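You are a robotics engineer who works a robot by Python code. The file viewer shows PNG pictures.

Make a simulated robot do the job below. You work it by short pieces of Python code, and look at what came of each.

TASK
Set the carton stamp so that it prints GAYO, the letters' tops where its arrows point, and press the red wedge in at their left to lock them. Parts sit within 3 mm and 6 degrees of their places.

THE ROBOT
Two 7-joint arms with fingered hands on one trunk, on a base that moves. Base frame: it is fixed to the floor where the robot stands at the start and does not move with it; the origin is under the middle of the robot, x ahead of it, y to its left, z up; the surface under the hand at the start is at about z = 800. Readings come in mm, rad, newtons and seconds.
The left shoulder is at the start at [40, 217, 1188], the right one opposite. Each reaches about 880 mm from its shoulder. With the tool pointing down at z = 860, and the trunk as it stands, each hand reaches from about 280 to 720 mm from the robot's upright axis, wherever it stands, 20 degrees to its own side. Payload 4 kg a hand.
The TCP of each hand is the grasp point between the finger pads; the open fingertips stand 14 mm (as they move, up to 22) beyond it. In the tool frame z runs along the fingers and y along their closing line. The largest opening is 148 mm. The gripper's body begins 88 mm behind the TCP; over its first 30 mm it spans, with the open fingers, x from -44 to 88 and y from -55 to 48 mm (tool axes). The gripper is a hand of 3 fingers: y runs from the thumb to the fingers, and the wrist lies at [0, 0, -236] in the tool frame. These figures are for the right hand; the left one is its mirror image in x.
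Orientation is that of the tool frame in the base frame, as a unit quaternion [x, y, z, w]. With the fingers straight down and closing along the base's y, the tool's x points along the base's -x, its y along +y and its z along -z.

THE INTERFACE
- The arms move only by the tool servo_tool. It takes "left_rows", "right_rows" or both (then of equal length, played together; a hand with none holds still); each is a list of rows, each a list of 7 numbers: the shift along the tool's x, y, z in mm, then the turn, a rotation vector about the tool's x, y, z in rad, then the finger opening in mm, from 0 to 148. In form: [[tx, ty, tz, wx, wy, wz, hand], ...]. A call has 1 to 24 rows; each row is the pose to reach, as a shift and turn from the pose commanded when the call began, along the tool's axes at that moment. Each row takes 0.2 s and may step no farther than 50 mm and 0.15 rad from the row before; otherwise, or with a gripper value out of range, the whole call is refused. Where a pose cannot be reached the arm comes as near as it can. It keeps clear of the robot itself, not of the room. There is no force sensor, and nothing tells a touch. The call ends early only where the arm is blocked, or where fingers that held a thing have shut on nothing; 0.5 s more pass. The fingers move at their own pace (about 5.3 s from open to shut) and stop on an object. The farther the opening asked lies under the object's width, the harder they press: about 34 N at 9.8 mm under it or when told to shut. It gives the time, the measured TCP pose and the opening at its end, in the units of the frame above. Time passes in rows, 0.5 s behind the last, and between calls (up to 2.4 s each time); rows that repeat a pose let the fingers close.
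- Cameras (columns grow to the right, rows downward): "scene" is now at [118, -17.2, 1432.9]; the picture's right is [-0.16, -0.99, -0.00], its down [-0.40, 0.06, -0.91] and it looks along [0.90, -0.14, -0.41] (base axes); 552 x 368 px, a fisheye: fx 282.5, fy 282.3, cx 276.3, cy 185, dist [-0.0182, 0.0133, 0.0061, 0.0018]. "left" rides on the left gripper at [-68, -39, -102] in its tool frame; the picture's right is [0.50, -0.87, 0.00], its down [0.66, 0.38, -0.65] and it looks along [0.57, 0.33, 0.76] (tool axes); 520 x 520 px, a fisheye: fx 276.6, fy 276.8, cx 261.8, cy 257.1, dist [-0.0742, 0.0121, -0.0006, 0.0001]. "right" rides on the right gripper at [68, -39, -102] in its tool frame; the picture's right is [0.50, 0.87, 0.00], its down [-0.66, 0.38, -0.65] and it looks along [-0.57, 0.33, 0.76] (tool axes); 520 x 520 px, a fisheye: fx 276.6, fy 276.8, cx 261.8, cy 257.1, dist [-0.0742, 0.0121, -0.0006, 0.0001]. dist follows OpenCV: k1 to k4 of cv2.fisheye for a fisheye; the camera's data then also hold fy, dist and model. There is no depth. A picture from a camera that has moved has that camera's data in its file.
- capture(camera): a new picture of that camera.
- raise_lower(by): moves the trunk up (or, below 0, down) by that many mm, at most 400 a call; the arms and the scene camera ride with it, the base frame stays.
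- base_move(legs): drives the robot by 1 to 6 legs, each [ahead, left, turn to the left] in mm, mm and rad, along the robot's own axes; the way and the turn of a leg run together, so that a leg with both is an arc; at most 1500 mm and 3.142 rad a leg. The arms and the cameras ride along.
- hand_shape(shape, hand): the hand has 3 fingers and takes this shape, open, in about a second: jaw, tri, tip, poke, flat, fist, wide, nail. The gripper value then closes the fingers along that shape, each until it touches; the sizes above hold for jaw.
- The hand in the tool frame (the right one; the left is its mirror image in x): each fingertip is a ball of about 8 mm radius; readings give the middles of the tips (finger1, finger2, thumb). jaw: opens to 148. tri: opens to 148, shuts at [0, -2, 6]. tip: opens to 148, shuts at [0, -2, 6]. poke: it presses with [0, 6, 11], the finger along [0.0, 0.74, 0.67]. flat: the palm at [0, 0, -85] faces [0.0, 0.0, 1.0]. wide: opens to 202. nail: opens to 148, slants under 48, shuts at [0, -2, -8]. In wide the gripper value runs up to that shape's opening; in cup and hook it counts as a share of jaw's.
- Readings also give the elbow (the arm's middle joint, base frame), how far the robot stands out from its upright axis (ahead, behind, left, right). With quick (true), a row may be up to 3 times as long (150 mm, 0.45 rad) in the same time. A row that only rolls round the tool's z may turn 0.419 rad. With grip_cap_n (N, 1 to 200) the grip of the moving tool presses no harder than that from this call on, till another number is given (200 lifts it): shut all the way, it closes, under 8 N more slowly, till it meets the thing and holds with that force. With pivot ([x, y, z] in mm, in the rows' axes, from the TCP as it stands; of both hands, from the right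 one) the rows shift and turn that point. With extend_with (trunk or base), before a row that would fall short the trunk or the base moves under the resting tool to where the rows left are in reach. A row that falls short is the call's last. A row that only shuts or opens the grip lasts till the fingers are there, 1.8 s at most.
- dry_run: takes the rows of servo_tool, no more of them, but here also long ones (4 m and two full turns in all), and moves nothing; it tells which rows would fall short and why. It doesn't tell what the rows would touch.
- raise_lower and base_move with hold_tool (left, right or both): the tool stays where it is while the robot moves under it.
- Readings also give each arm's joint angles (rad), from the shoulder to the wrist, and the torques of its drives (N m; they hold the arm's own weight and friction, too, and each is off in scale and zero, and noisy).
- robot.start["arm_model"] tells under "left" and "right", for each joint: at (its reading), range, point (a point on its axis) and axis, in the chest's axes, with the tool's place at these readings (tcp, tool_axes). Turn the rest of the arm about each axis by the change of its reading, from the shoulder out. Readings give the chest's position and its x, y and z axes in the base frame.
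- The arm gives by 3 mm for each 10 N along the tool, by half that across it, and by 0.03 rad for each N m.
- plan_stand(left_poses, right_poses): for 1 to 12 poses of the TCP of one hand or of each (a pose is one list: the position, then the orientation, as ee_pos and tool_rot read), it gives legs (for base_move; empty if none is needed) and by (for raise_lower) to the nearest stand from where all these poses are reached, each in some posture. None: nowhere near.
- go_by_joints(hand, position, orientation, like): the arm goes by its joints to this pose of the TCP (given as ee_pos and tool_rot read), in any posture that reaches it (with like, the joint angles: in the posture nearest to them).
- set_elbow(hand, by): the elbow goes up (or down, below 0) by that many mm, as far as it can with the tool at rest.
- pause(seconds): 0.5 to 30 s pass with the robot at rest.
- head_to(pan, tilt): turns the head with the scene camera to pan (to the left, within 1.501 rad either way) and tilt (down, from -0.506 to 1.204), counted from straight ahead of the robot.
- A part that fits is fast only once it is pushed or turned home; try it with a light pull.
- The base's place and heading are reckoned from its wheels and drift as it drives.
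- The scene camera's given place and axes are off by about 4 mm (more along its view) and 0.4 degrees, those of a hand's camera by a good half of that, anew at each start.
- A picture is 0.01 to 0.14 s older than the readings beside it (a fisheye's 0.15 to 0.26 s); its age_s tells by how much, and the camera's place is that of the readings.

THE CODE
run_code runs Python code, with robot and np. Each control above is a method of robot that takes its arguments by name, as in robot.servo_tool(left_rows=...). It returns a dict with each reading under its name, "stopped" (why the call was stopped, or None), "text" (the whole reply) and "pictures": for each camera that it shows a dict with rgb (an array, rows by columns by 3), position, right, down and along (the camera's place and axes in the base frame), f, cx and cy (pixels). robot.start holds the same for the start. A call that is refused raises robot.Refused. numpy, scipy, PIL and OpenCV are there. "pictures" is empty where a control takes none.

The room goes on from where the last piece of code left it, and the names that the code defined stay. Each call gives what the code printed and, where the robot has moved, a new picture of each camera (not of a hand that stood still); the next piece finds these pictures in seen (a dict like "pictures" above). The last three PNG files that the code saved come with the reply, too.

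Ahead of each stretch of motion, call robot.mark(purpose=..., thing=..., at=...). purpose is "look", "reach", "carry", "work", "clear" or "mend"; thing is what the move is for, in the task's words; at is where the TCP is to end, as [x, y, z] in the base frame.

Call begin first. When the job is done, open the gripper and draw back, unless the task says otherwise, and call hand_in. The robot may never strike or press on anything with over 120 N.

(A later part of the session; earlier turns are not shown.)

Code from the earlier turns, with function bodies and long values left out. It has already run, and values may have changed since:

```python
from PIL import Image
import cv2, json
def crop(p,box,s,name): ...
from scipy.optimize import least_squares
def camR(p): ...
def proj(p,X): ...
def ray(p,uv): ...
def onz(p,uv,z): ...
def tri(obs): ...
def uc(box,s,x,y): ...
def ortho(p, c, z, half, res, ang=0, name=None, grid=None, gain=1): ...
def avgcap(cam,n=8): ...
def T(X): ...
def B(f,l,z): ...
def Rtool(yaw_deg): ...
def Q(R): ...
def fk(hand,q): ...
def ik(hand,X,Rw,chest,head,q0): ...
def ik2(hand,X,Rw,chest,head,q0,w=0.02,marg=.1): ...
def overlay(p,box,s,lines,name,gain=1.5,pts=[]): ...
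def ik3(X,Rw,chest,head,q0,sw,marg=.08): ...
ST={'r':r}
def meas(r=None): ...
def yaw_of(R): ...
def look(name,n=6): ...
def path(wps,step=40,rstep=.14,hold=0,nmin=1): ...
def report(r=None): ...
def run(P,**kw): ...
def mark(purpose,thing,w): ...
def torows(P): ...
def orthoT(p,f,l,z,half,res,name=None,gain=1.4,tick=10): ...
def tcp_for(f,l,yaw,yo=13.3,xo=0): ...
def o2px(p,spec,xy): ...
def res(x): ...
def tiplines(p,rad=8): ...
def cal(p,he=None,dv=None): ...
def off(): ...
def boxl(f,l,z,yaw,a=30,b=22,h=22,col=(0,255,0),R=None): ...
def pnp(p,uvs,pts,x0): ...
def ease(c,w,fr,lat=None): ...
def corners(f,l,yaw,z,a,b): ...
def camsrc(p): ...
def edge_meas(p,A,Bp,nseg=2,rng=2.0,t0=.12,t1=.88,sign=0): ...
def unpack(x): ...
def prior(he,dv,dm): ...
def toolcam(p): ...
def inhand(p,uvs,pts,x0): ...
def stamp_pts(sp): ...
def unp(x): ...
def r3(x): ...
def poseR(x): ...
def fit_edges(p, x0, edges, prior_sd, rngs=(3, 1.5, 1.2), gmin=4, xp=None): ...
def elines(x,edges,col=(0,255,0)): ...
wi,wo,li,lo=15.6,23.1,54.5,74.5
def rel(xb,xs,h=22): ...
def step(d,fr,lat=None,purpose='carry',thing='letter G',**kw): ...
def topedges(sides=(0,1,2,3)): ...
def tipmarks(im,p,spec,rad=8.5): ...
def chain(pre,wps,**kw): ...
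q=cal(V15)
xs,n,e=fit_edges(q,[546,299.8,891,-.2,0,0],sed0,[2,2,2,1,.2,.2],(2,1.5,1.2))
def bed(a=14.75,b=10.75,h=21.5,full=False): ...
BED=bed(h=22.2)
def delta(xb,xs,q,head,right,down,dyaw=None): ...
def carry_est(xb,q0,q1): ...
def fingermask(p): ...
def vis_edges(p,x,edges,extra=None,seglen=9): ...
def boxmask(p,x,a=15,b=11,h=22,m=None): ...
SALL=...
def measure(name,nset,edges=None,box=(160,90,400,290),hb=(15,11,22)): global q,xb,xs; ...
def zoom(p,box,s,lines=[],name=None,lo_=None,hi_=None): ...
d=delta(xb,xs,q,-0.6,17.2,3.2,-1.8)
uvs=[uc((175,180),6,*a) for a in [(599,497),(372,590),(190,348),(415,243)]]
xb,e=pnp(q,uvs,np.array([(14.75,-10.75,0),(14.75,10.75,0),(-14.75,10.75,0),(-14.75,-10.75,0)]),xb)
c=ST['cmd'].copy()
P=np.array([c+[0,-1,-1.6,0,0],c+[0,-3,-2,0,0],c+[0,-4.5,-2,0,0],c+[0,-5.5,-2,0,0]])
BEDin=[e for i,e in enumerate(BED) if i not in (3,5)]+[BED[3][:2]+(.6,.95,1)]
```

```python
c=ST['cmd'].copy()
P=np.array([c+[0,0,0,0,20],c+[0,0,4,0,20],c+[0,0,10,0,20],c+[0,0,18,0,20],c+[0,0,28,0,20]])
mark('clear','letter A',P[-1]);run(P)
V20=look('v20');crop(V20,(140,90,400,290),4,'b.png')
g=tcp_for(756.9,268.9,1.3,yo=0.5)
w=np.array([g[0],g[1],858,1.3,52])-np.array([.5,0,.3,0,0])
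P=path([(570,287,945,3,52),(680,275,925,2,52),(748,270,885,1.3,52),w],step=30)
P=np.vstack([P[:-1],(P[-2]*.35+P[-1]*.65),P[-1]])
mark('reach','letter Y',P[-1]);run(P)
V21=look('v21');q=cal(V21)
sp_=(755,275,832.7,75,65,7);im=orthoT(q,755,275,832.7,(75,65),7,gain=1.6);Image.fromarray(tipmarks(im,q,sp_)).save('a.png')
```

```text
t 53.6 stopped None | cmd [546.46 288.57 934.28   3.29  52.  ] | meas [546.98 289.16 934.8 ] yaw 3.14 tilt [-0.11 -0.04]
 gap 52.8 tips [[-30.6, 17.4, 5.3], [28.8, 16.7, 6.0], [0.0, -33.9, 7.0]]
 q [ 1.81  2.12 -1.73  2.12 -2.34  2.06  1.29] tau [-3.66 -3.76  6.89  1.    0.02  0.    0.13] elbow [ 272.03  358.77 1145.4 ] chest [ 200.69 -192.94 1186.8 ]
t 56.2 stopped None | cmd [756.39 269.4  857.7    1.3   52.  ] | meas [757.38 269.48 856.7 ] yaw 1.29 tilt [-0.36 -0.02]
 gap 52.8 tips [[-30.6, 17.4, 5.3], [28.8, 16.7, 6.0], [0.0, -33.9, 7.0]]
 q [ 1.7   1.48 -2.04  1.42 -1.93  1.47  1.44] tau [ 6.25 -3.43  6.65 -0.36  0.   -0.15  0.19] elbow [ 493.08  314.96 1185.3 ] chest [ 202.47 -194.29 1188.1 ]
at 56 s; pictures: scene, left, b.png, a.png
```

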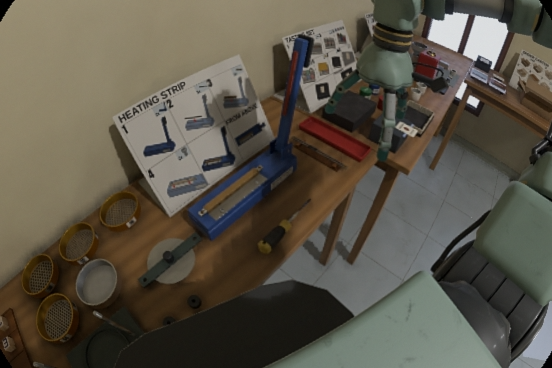

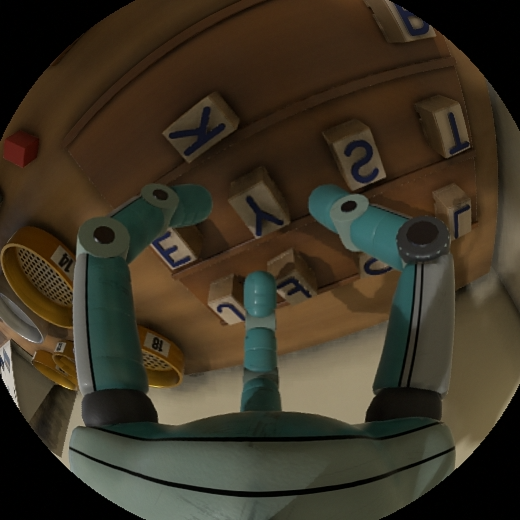

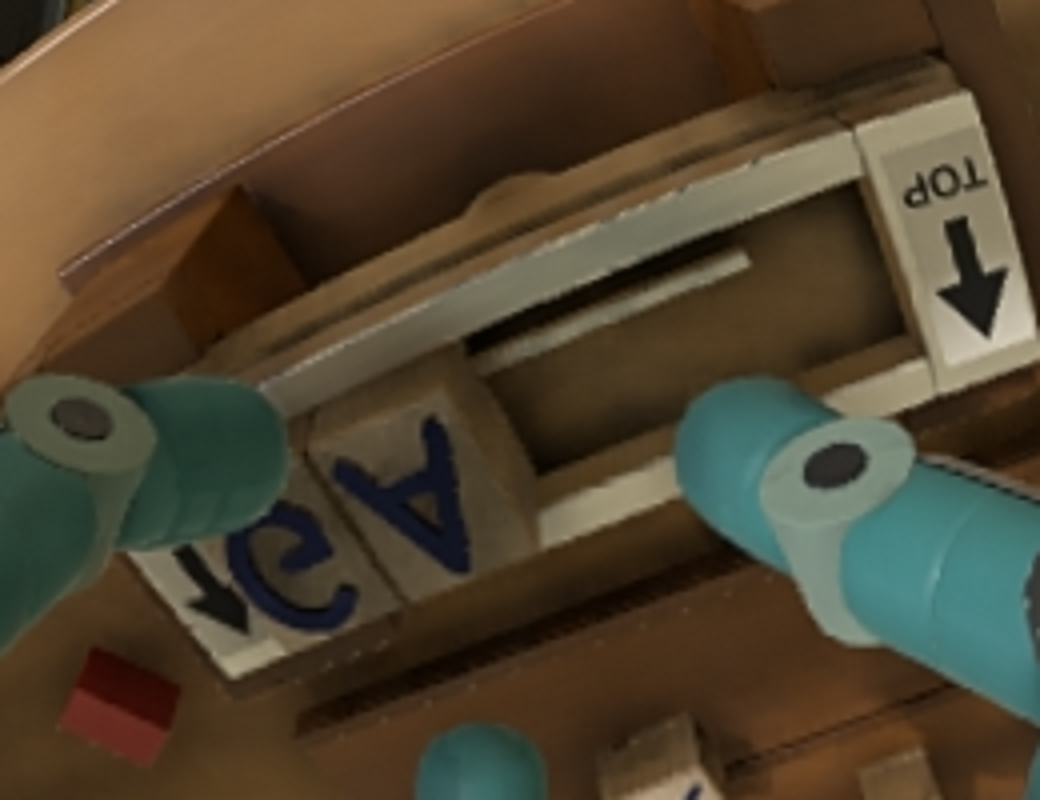

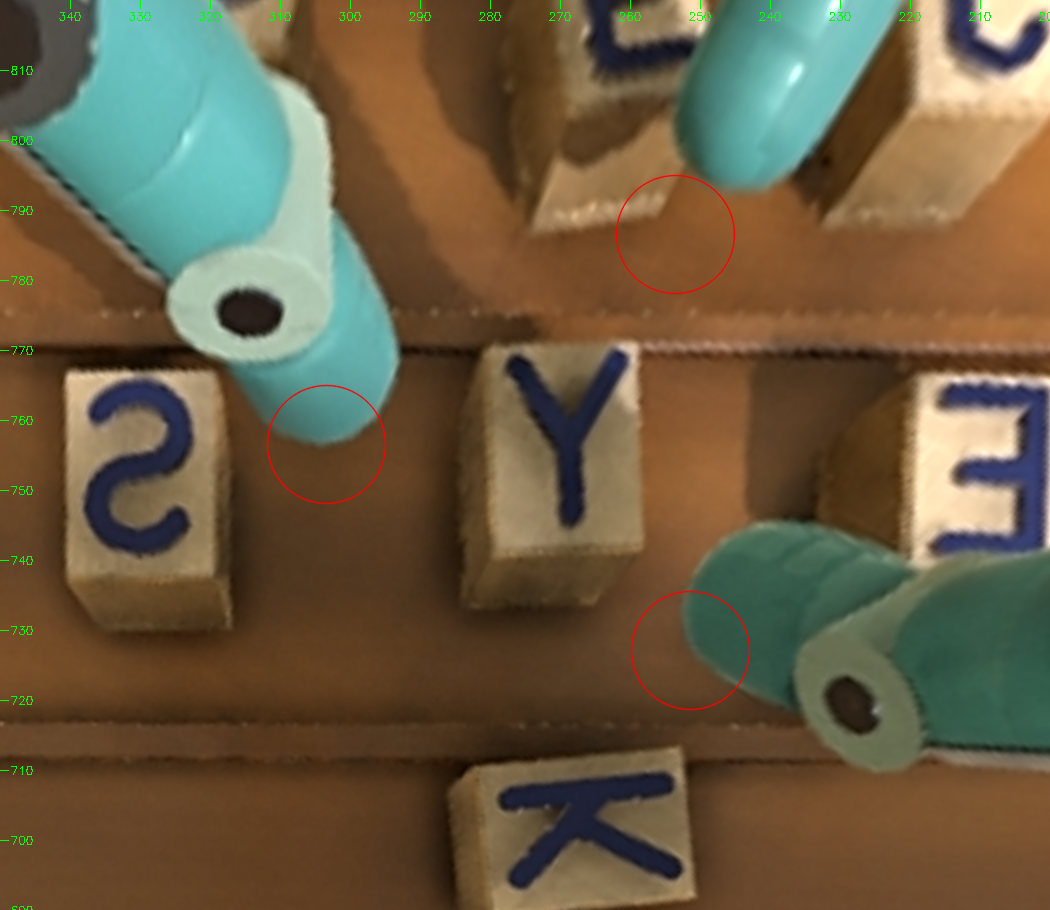

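```python
c=ST['cmd'].copy();w=c+[0,0,833.3-856.7-.5,0,0]
P=ease(c,w,[.17,.35,.5,.64,.77,.89,1])
mark('reach','letter Y',P[-1]);run(P)
V22=look('v22');q=cal(V22)
im=orthoT(q,755,275,832.7,(75,65),7,gain=1.6);Image.fromarray(tipmarks(im,q,sp_)).save('a.png')
```

```text
t 58.2 stopped None | cmd [756.39 269.4  833.8    1.3   52.  ] | meas [755.08 268.88 833.3 ] yaw 1.29 tilt [-0.36 -0.02]
 gap 52.8 tips [[-30.6, 17.4, 5.3], [28.8, 16.7, 6.0], [0.0, -33.9, 7.0]]
 q [ 1.63  1.46 -2.05  1.4  -1.87  1.37  1.48] tau [ 6.53 -1.17  6.29 -0.26  0.01 -0.17  0.19] elbow [ 498.78  312.58 1177.4 ] chest [ 202.47 -194.29 1188.1 ]
at 58 s; pictures: scene, left, a.png
```

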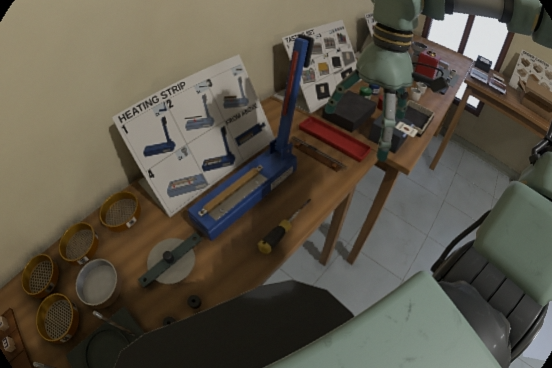

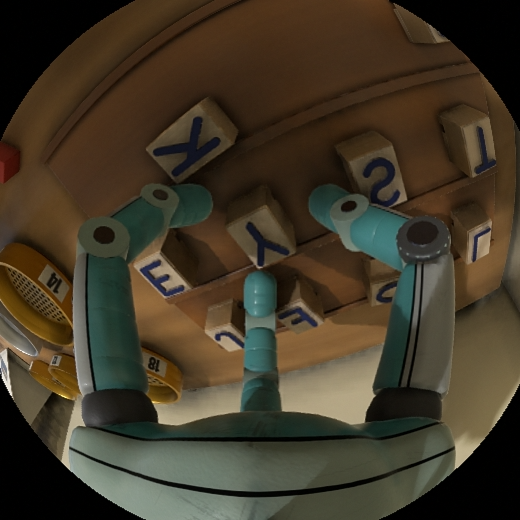

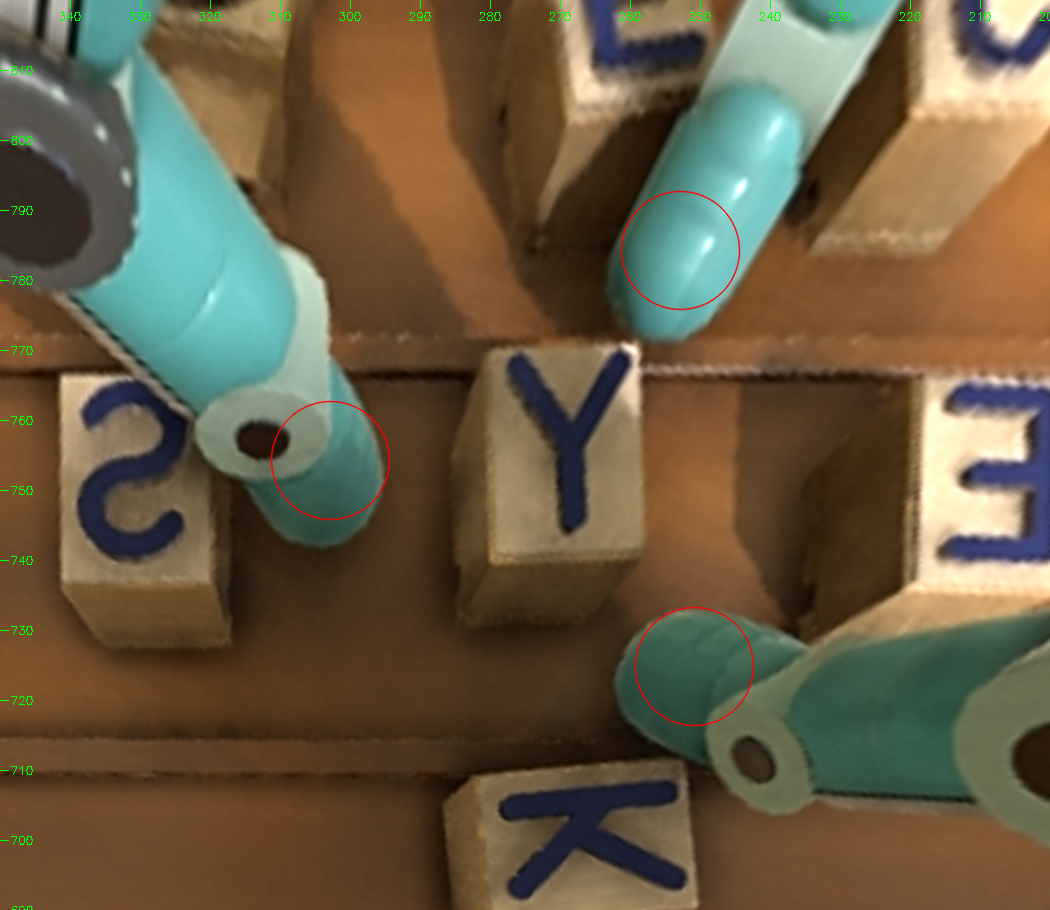

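```python
c=ST['cmd'].copy()
P=np.array([c+[.6,1.5,0,0,-5],c+[.8,5,0,0,-10],c+[.8,8.5,0,0,-10],c+[.8,11,0,0,-10],c+[.8,11,0,0,-21]])
mark('reach','letter Y',P[-1]);run(P)
V23=look('v23');q=cal(V23)
im=orthoT(q,755,275,832.7,(75,65),7,gain=1.6);Image.fromarray(tipmarks(im,q,sp_)).save('a.png')
c=ST['cmd'].copy();P=np.array([c+[0,0,z,0,0] for z in (2,6,12,21,33)])
mark('carry','letter Y',P[-1]);run(P)
V24=look('v24');crop(V24,(150,150,380,330),4,'b.png')
```

```text
t 60.4 stopped None | cmd [757.19 280.4  833.8    1.3   31.  ] | meas [757.05 280.96 832.9 ] yaw 1.29 tilt [-0.36 -0.02]
 gap 33.1 tips [[-22.0, 12.2, 6.4], [21.9, 12.2, 5.4], [0.3, -22.9, 5.9]]
 q [ 1.62  1.46 -2.05  1.36 -1.85  1.37  1.44] tau [ 7.32 -1.22  6.21 -0.55 -0.06 -0.02  0.14] elbow [ 502.01  310.38 1178.6 ] chest [ 202.4  -194.22 1188.1 ]
t 62.3 stopped None | cmd [757.19 280.4  866.8    1.3   31.  ] | meas [757.8  280.29 865.1 ] yaw 1.29 tilt [-0.21 -0.09]
 gap 31.6 tips [[-20.7, 12.3, 6.3], [20.9, 10.8, 5.8], [0.3, -24.3, 6.4]]
 q [ 1.7   1.49 -2.    1.4  -1.94  1.51  1.4 ] tau [ 7.13 -2.98  6.68 -0.45 -0.07  0.02  0.11] elbow [ 489.66  315.9  1182.8 ] chest [ 202.47 -194.15 1188.1 ]
at 62 s; pictures: scene, left, a.png, b.png
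```

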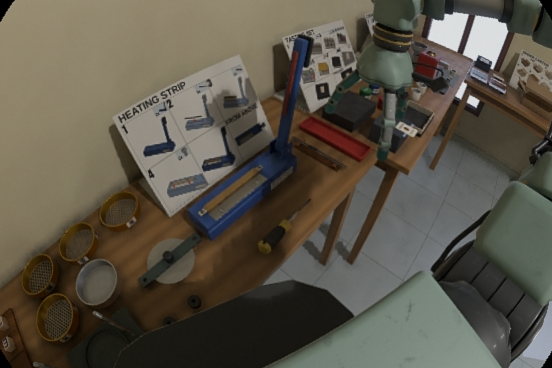

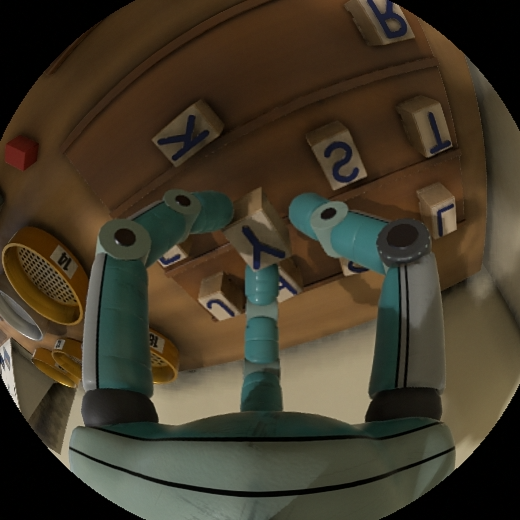

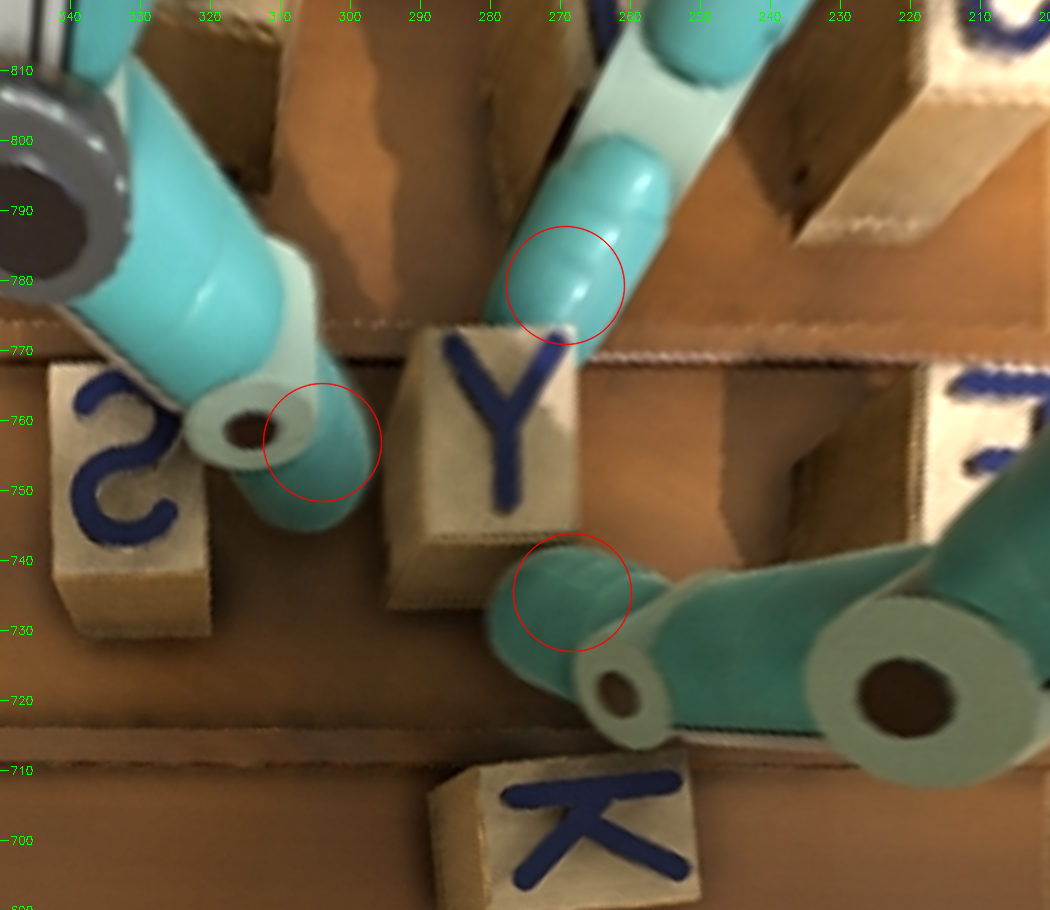

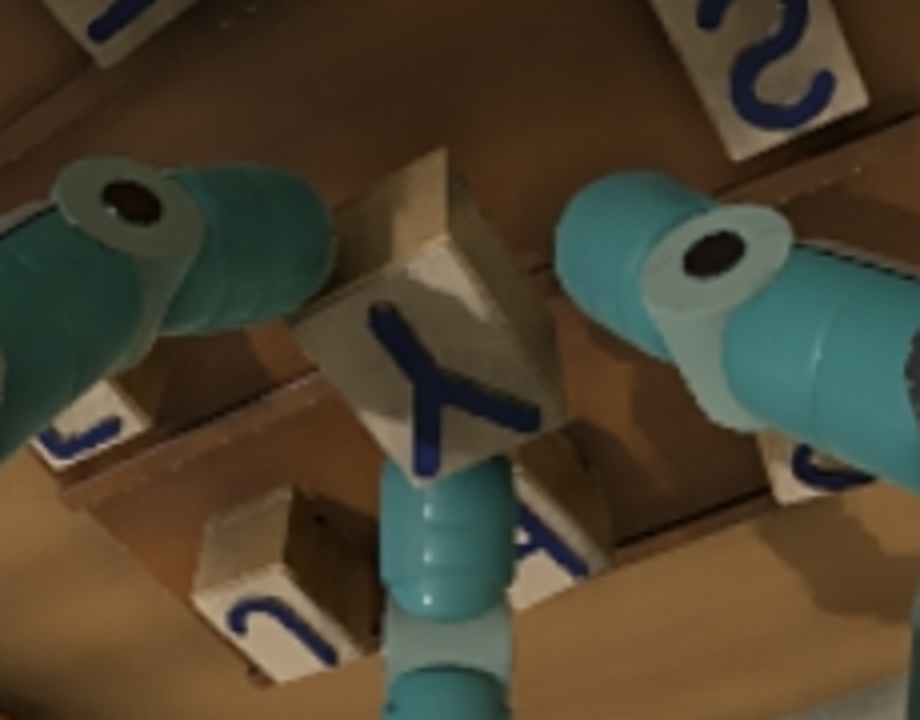

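```python
q=cal(V24)
PT1=np.array([(14.75,-10.75,0),(14.75,10.75,0),(-14.75,10.75,0),(-14.75,-10.75,0),(-14.75,-10.75,22.2),(14.75,-10.75,22.2)])
uvs=[uc((150,150),4,*a) for a in [(568,420),(420,489),(291,327),(444,240),(446,148),(552,312)]]
xb,e=pnp(q,uvs,PT1,[757,277,866,0,0,0]);print(xb,e)
FL,FR,NR,NL,NLb,FLb=PT1;D=np.array([0,0,22.2])
BEDY=[(FL,FR,.05,.95,3),(FR,NR,.05,.9,3),(NR,NL,.2,.92,3),(NL,FL,.1,.9,3),(NLb,NR+D,.05,.7,3),(NLb,FLb,.45,.95,3),(FL,FLb,.1,.9,2),(NL,NLb,.1,.9,2)]
xb,n,e=fit_edges(q,xb,BEDY,[2,2,2,2,3,3],(1.5,1.2),gmin=2);print(xb,n,e,'in hand',q['Rt'].T@(B(*xb[:3])-q['ee']))
q23=cal(V23);x23,n,e=fit_edges(q23,carry_est(xb,q,q23),BEDY,[2,2,2,2,3,3],(3,1.5,1.2),gmin=2);print(x23,n,e,'in hand',q23['Rt'].T@(B(*x23[:3])-q23['ee']))
Image.fromarray(np.hstack([zoom(q23,(190,175,300,285),6,elines(x23,BEDY)),zoom(q,(190,175,300,285),6,elines(xb,BEDY)+tiplines(q))])).save('a.png')
```

```text
[758.74 278.34 864.97   1.87  -0.88   0.78] 1.3383763759851774
[757.76 278.68 867.07   1.31   0.02   2.32] 20 0.3928561272126697 in hand [-0.08  1.62 -1.97]
[755.31 280.03 836.46   0.42   0.42  -1.28] 22 0.2521103483489077 in hand [-1.78  0.9  -3.55]
at 62 s; pictures: a.png
```

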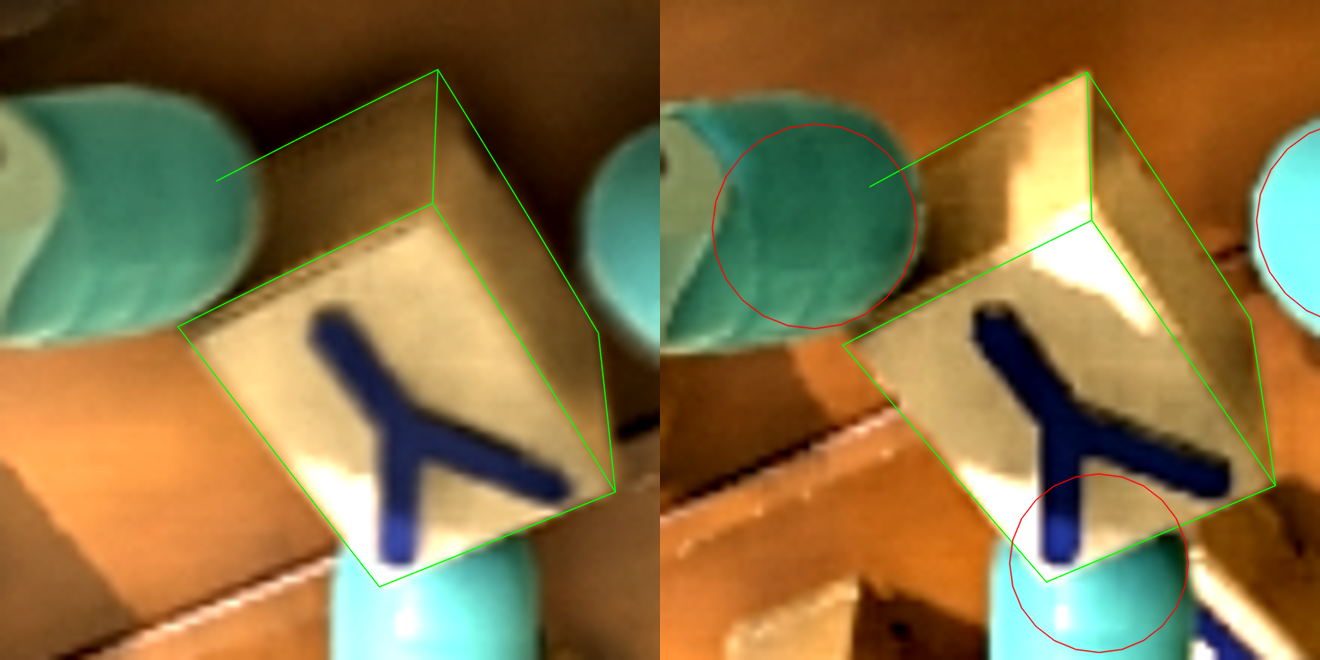

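```python
P=path([(735,284,905,1,31),(640,300,938,0.3,31),(560,309,932,0,31)],step=24)
P=np.vstack([P,[(549.5,309.7,927,-.2,31),(547,309.7,922,-.2,31)]])
mark('carry','letter Y',P[-1]);run(P)
xs=np.array([546.8,300.2,891,-.2,0,0])
measure('v25',2,BEDY)
Image.fromarray(np.hstack([zoom(q,(190,175,300,285),6),zoom(q,(190,175,300,285),6,elines(xb,BEDY)+elines(xs,SALL,(255,0,0)))])).save('b.png')
```

```text
t 65.4 stopped None | cmd [547.  309.7 922.   -0.2  31. ] | meas [547.35 311.3  920.5 ] yaw -0.27 tilt [ 0.15 -0.07]
 gap 31.0 tips [[-21.9, 11.3, 6.0], [20.9, 12.2, 6.8], [0.3, -24.3, 6.4]]
 q [ 1.85  2.14 -1.78  2.04 -2.37  2.04  1.15] tau [-3.06 -4.69  6.78  0.69 -0.01 -0.1   0.14] elbow [ 270.48  357.21 1134.4 ] chest [ 201.23 -193.53 1188.8 ]
block [545.92 310.67 924.31  -1.95  -2.3    2.57] 19 0.27 in hand [-1.41  0.64 -3.81]
stamp [546.53 299.71 890.81  -0.13   0.04   0.03] 21 0.14
in stamp axes (head,right,down): top [ -0.65 -10.98 -33.49] bottom [ -1.62 -10.08 -11.53] yaw -1.82 roll -2.34 pitch 2.54
at 66 s; pictures: scene, left, a.png, b.png
```

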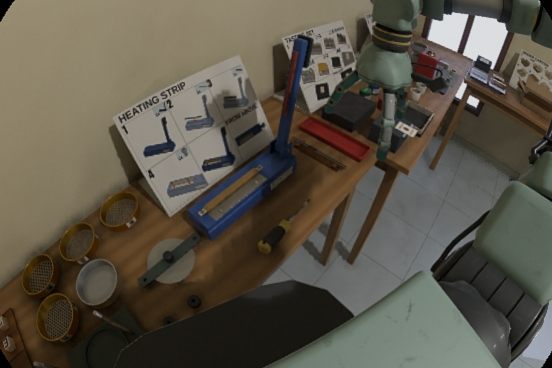

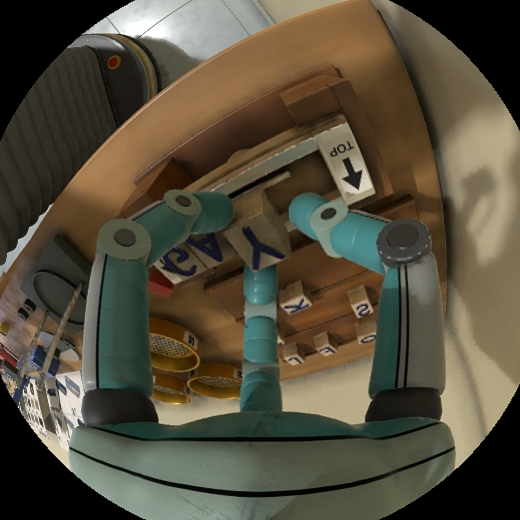

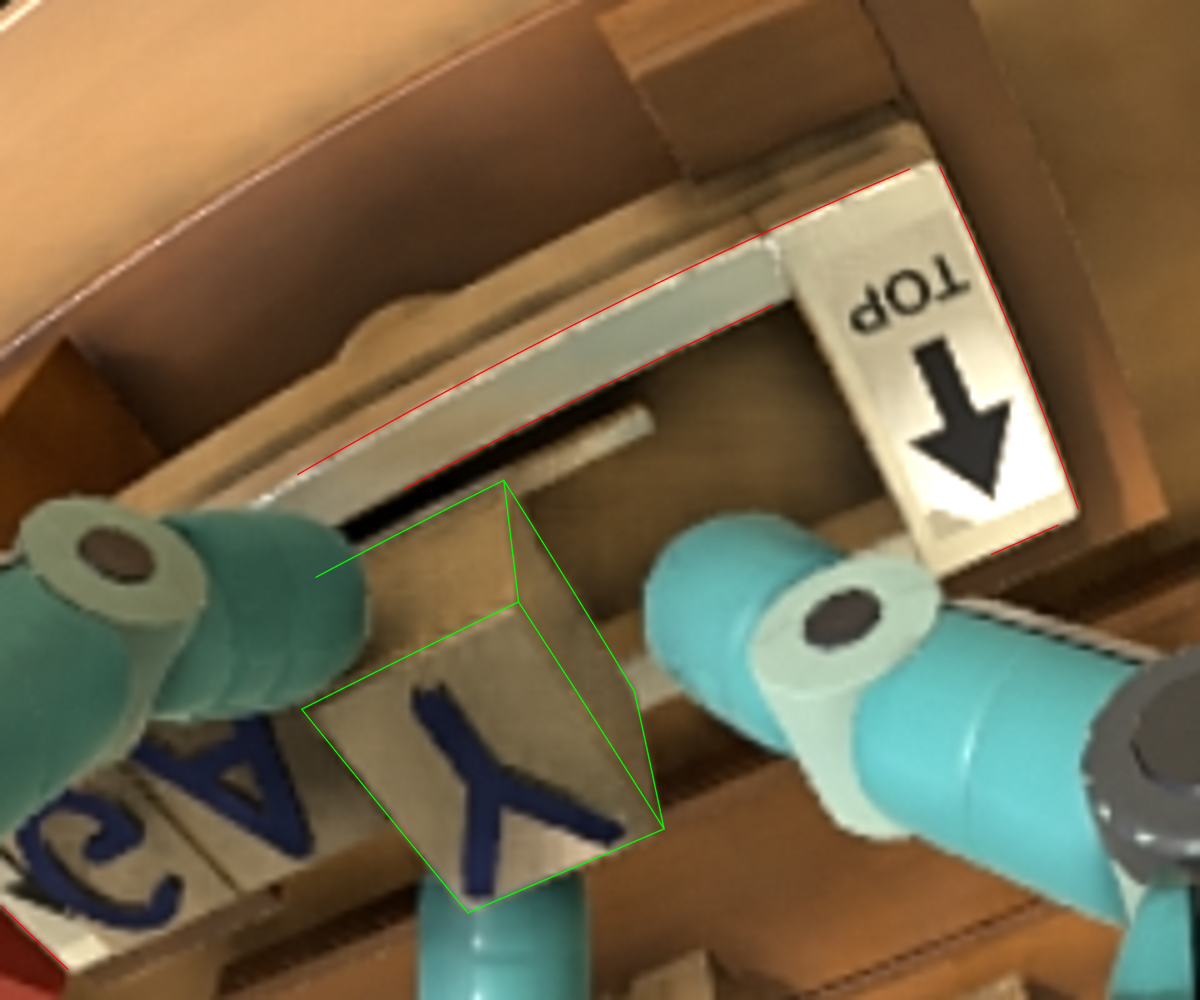

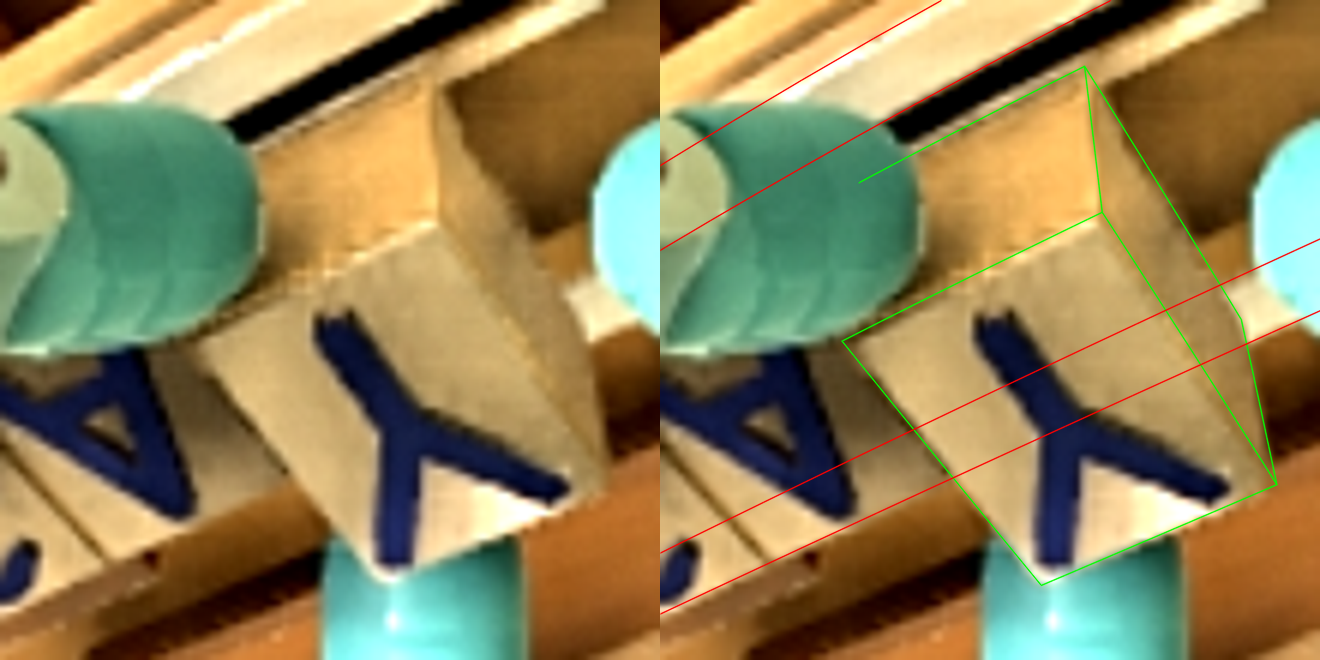

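```python
def fit_held(q,x0,edges,xin=-0.2,sd=.35,rngs=(2,1.2),gmin=2.5,axis=np.array([1.,0,0])):
    x=np.array(x0,float);xp=x.copy();xp[4:]=0
    for rg in rngs:
        R=poseR(x);c=B(*x[:3]);E=[]
        for A,Bp,t0,t1,ns in edges: E+=[(A+(Bp-A)*e[0],e[1],e[2]) for e in edge_meas(q,c+R@A,c+R@Bp,ns,rg,t0,t1) if e[3]>gmin]
        X,U,N=[np.array([e[i] for e in E]) for i in range(3)]
        rs=lambda y:np.r_[((proj(q,B(*y[:3])+X@poseR(y).T)-U)*N).sum(1)/.35,(y-xp)/[3,3,3,3,4,4],((q['Rt'].T@(B(*y[:3])+poseR(y)[:,2]*7-q['ee']))@axis-xin)/sd]
        s=least_squares(rs,x,loss='soft_l1',f_scale=1.5);x=s.x
    print('held',x,len(E),round(.35*np.sqrt(np.mean(s.fun[:len(E)]**2)),2),'in hand',q['Rt'].T@(B(*x[:3])-q['ee']));return x
def bedS(a=14.9,b=10.9,h=22.5,t_nb=.7):
    FL,FR,NR,NL=[np.array(v,float) for v in [(a,-b,0),(a,b,0),(-a,b,0),(-a,-b,0)]];D=np.array([0,0,h])
    return [(FL,FR,.05,.95,3),(FR,NR,.05,.85,3),(NL,FL,.1,.9,2),(NL+D,NR+D,.05,t_nb,3),(NL+D,FL+D,.45,.95,3),(FL,FL+D,.1,.9,3),(NL,NL+D,.1,.9,2)]
for h in (22,23):
    for sd in (5,.35):
        rel(fit_held(q,xb+[.8,-.6,-1.2,0,0,0],bedS(h=h),sd=sd),xs,h)
q24=cal(V24)
for h in (22,23): fit_held(q24,[758,278.5,866.5,1.3,0,1],bedS(h=h),sd=5)
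for h in (22,23): fit_held(q23,x23+[.8,-.6,-1.2,0,0,0],bedS(h=h),sd=5)
```

```text
held [547.   309.76 922.28  -1.84  -1.54   0.23] 18 0.34 in hand [-0.34  1.54 -1.78]
in stamp axes (head,right,down): top [  0.43 -10.07 -31.47] bottom [ 0.35 -9.47 -9.48] yaw -1.72 roll -1.58 pitch 0.21
held [547.11 309.82 922.25  -1.69  -1.91   0.59] 17 0.16 in hand [-0.23  1.47 -1.75]
in stamp axes (head,right,down): top [  0.54 -10.14 -31.44] bottom [ 0.33 -9.39 -9.45] yaw -1.56 roll -1.95 pitch 0.56
held [545.71 310.8  924.92  -2.11  -2.67   4.43] 17 0.42 in hand [-1.63  0.51 -4.42]
in stamp axes (head,right,down): top [ -0.87 -11.11 -34.1 ] bottom [ -2.63 -10.02 -11.2 ] yaw -1.99 roll -2.71 pitch 4.40
held [546.29 310.61 924.44  -2.07  -2.5    5.52] 17 0.43 in hand [-1.04  0.7  -3.94]
in stamp axes (head,right,down): top [ -0.28 -10.92 -33.63] bottom [ -2.48  -9.9  -10.76] yaw -1.94 roll -2.54 pitch 5.50
held [758.26 278.34 866.38   1.2    0.3    2.99] 19 0.43 in hand [ 0.41  1.96 -1.28]
held [758.85 278.06 865.54   1.39   0.01   2.16] 19 0.34 in hand [ 1.    2.26 -0.44]
held [756.45 279.62 835.46   0.4    0.44   0.96] 18 0.17 in hand [-0.64  1.33 -2.55]
held [756.88 279.37 834.75   0.64   0.14  -0.09] 18 0.21 in hand [-0.22  1.59 -1.85]
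at 66 s; pictures: none, as the robot has not moved
```

```python
BS=bedS(h=22.5)
xb=np.array([547.25,309.7,921.95,-1.69,-1.9,0.2])
def measure2(name,nset,edges,box=(190,175,300,285),hb=(15,11,22),h=22.5,**kw):
    global q,xb,xs
    q0=q;V=look(name,8);q=cal(V)
    xb=fit_held(q,carry_est(xb,q0,q),edges,**kw)
    m=boxmask(q,xb,*hb)
    if nset: m=boxmask(q,xs+np.array([0,-li+11*nset+1,13,0,0,0]),15,11*nset+1,13,m)
    for cx_,cy_ in [(178,202),(329,214)]: cv2.circle(m,(cx_,cy_),25,1,-1)
    se=vis_edges(q,xs,SALL,m,7);xs,n,e=fit_edges(q,xs,se,[2,2,2,1,.3,.3],(4,2,1.2),xp=[546.7,300.1,891,-.2,0,0]);print('stamp',xs,n,round(e,2))
    sl=[(np.array(e[0])+(np.array(e[1])-e[0])*e[2],np.array(e[0])+(np.array(e[1])-e[0])*e[3]) for e in se]
    overlay(q,(150,90,410,290),4,elines(xb,edges)+elines(xs,sl,(255,0,0)),'a.png');rel(xb,xs,h)
    Image.fromarray(np.hstack([zoom(q,box,6),zoom(q,box,6,elines(xb,edges)+elines(xs,SALL,(255,0,0)))])).save('b.png')
d=delta(xb,xs,q,-0.1,-8,-3.5,1.4);print(d)
step(d,[.4,.75,1],.4,thing='letter Y')
measure2('v26',2,BS)
```

```text
[-0.78 -1.26 -5.65  1.4   0.  ]
t 66.8 stopped None | cmd [546.22 308.44 916.35   1.2   31.  ] | meas [546.47 309.14 915.6 ] yaw 1.18 tilt [-0.11 -0.04]
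 gap 31.6 tips [[-20.9, 12.3, 5.7], [20.9, 12.2, 6.8], [0.3, -24.3, 6.4]]
 q [ 1.86  2.14 -1.81  2.05 -2.38  2.03  1.19] tau [-3.17 -4.96  6.62  0.98 -0.05 -0.18  0.12] elbow [ 270.14  357.58 1131.1 ] chest [ 201.15 -193.6  1188.8 ]
held [546.42 307.54 917.38   0.79  -1.44   1.33] 17 0.3 in hand [-0.08  1.6  -1.78]
stamp [547.36 300.04 891.26  -0.16   0.15   0.15] 26 0.16
in stamp axes (head,right,down): top [ -1.03  -7.57 -26.1 ] bottom [-1.49 -6.94 -3.61] yaw 0.95 roll -1.60 pitch 1.18
at 67 s; pictures: scene, left, a.png, b.png
```

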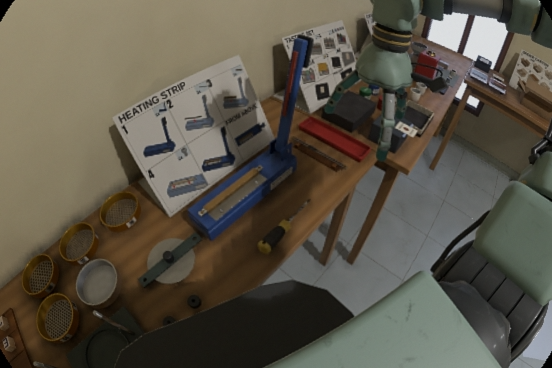

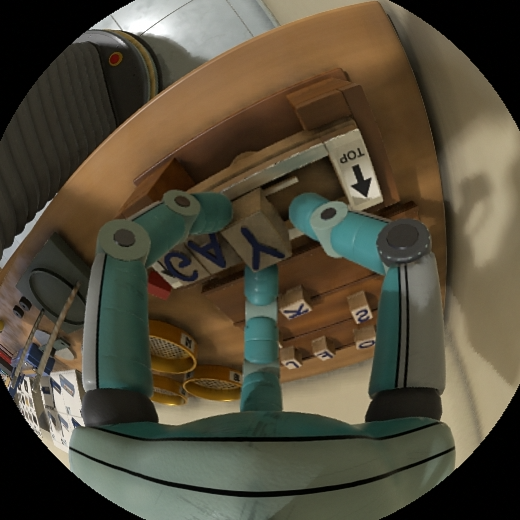

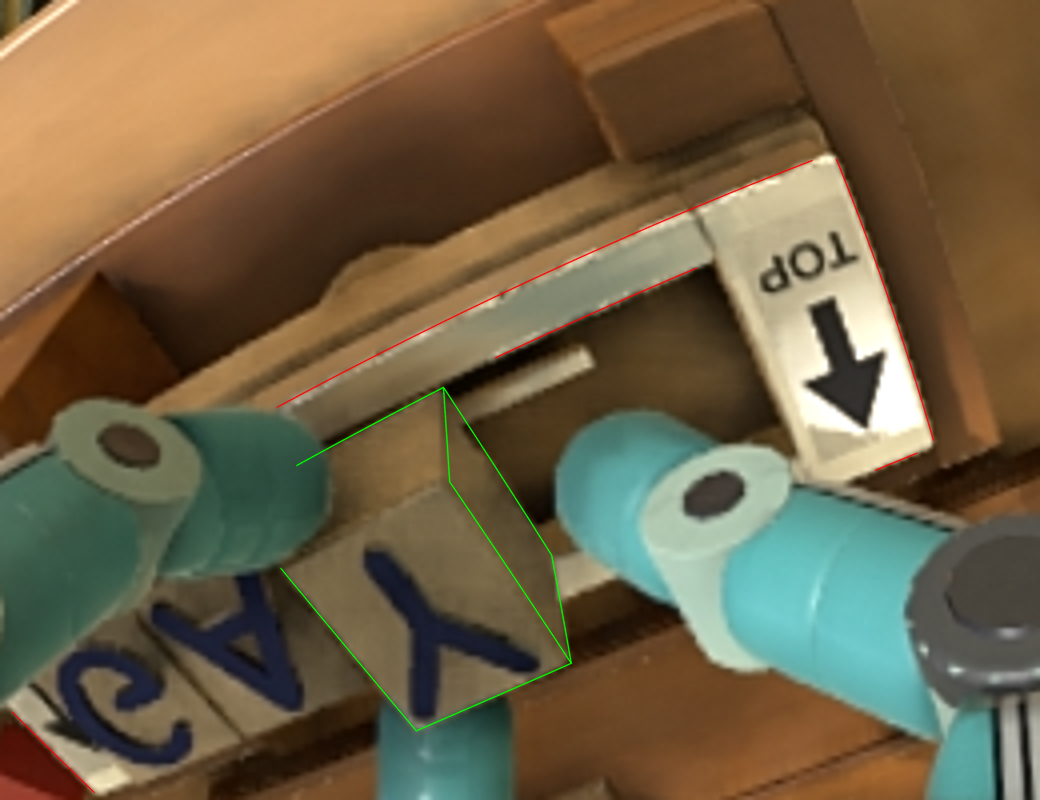

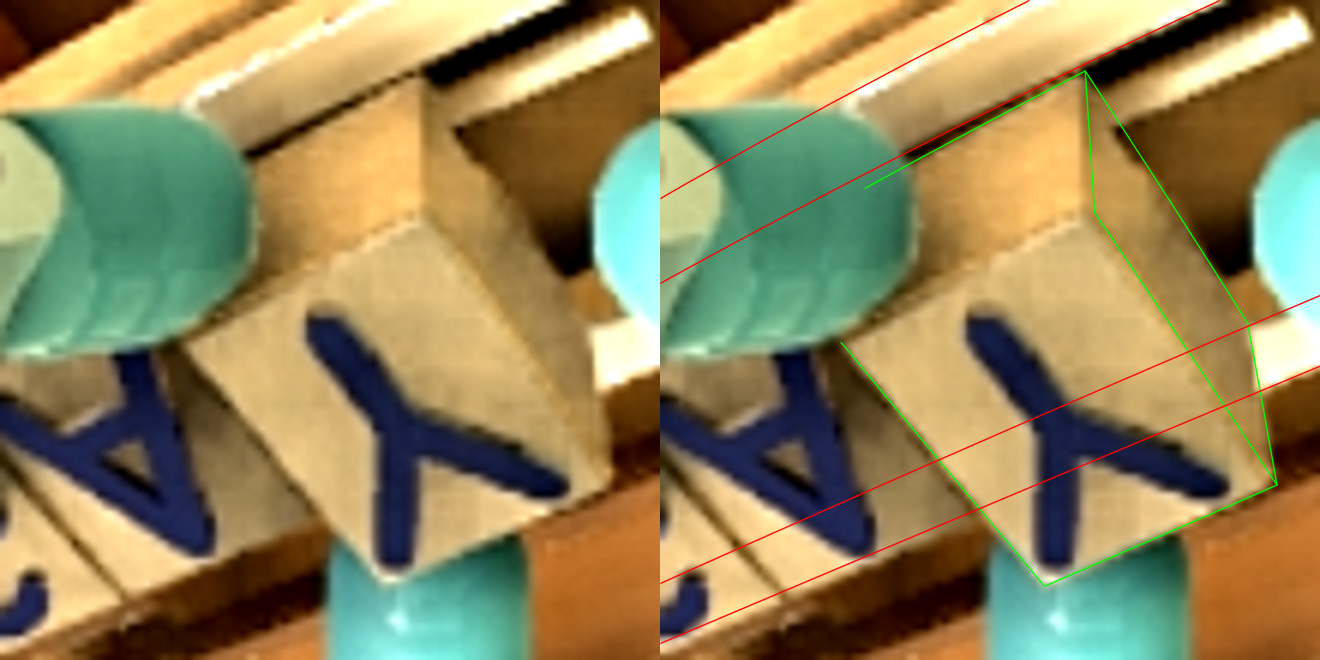

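```python
d=delta(xb,xs,q,-0.35,-7,1.8,-0.8);print(d)
step(d,[.15,.4,.7,1],.15,thing='letter Y')
BSin=[e for i,e in enumerate(BS) if i!=3]
measure2('v27',2,BSin,sd=.6)
```

```text
[ 1.14  0.05 -5.92 -0.8   0.  ]
t 68.1 stopped None | cmd [547.36 308.49 910.44   0.4   31.  ] | meas [548.05 308.15 911.7 ] yaw 0.09 tilt [-0.21 -0.08]
 gap 29.8 tips [[-20.9, 12.3, 5.7], [20.7, 11.1, 7.5], [0.3, -24.3, 6.4]]
 q [ 1.87  2.14 -1.82  2.05 -2.38  2.01  1.18] tau [-3.26 -4.58  6.67  1.09 -0.09 -0.01  0.14] elbow [ 271.36  354.76 1132.2 ] chest [ 201.29 -193.74 1188.8 ]
held [547.73 306.25 913.37  -0.59  -1.41   2.38] 15 0.17 in hand [-0.33  1.9  -1.66]
stamp [547.86 299.07 891.71  -0.42  -0.06   0.09] 23 0.14
in stamp axes (head,right,down): top [ -0.21  -7.15 -21.66] bottom [-1.11 -6.61  0.82] yaw -0.17 roll -1.35 pitch 2.30
at 68 s; pictures: scene, left, a.png, b.png
```

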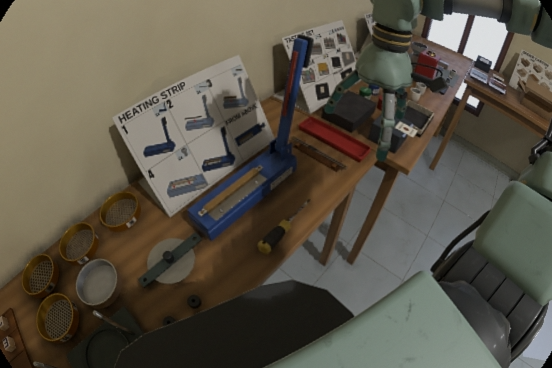

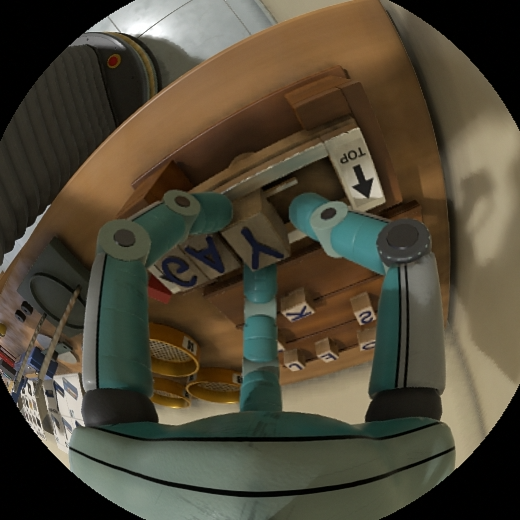

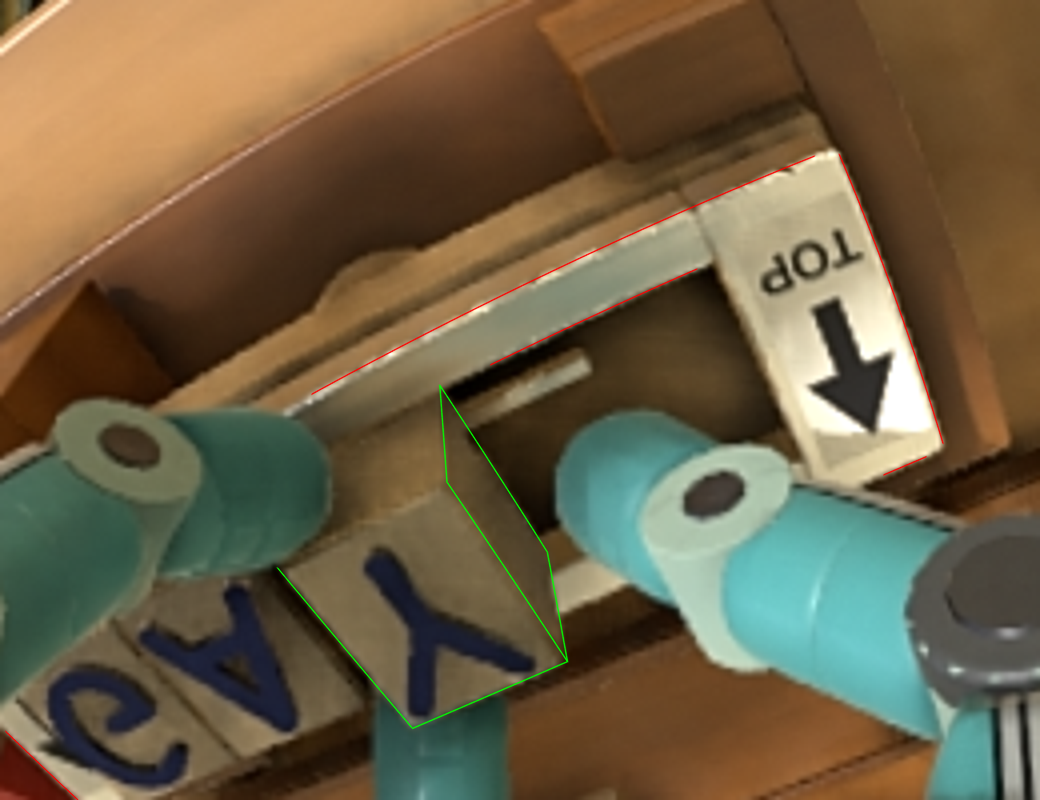

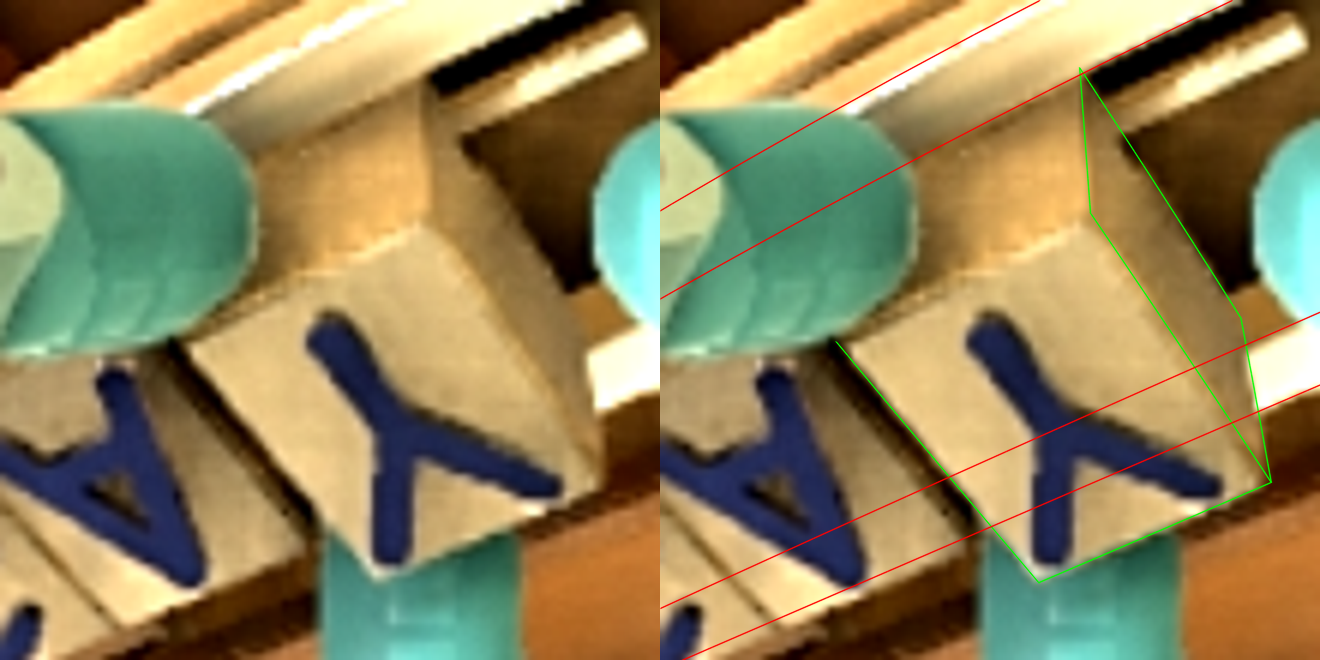

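```python
step([.55,-.8,-3.2,0,0],[.2,.6,1],.2,thing='letter Y')
measure2('v28',2,BSin,sd=.6)
```

```text
t 69.4 stopped None | cmd [547.91 307.69 907.24   0.4   31.  ] | meas [548.23 308.85 906.  ] yaw 0.09 tilt [-0.21 -0.08]
 gap 31.4 tips [[-20.9, 12.3, 5.7], [20.9, 12.6, 6.2], [0.3, -24.3, 6.4]]
 q [ 1.87  2.14 -1.84  2.04 -2.38  2.    1.19] tau [-3.19 -5.21  7.24  1.33 -0.03 -0.08  0.16] elbow [ 268.51  357.58 1130.7 ] chest [ 201.15 -193.6  1188.8 ]
held [547.2  307.35 908.15   0.76  -2.67   0.38] 15 0.3 in hand [-1.04  1.5  -2.14]
stamp [546.9  299.75 890.49  -0.86   0.41  -0.11] 23 0.3
in stamp axes (head,right,down): top [  0.22  -7.73 -17.61] bottom [ 0.04 -6.52  4.86] yaw 1.62 roll -3.08 pitch 0.49
at 69 s; pictures: scene, left, a.png, b.png
```

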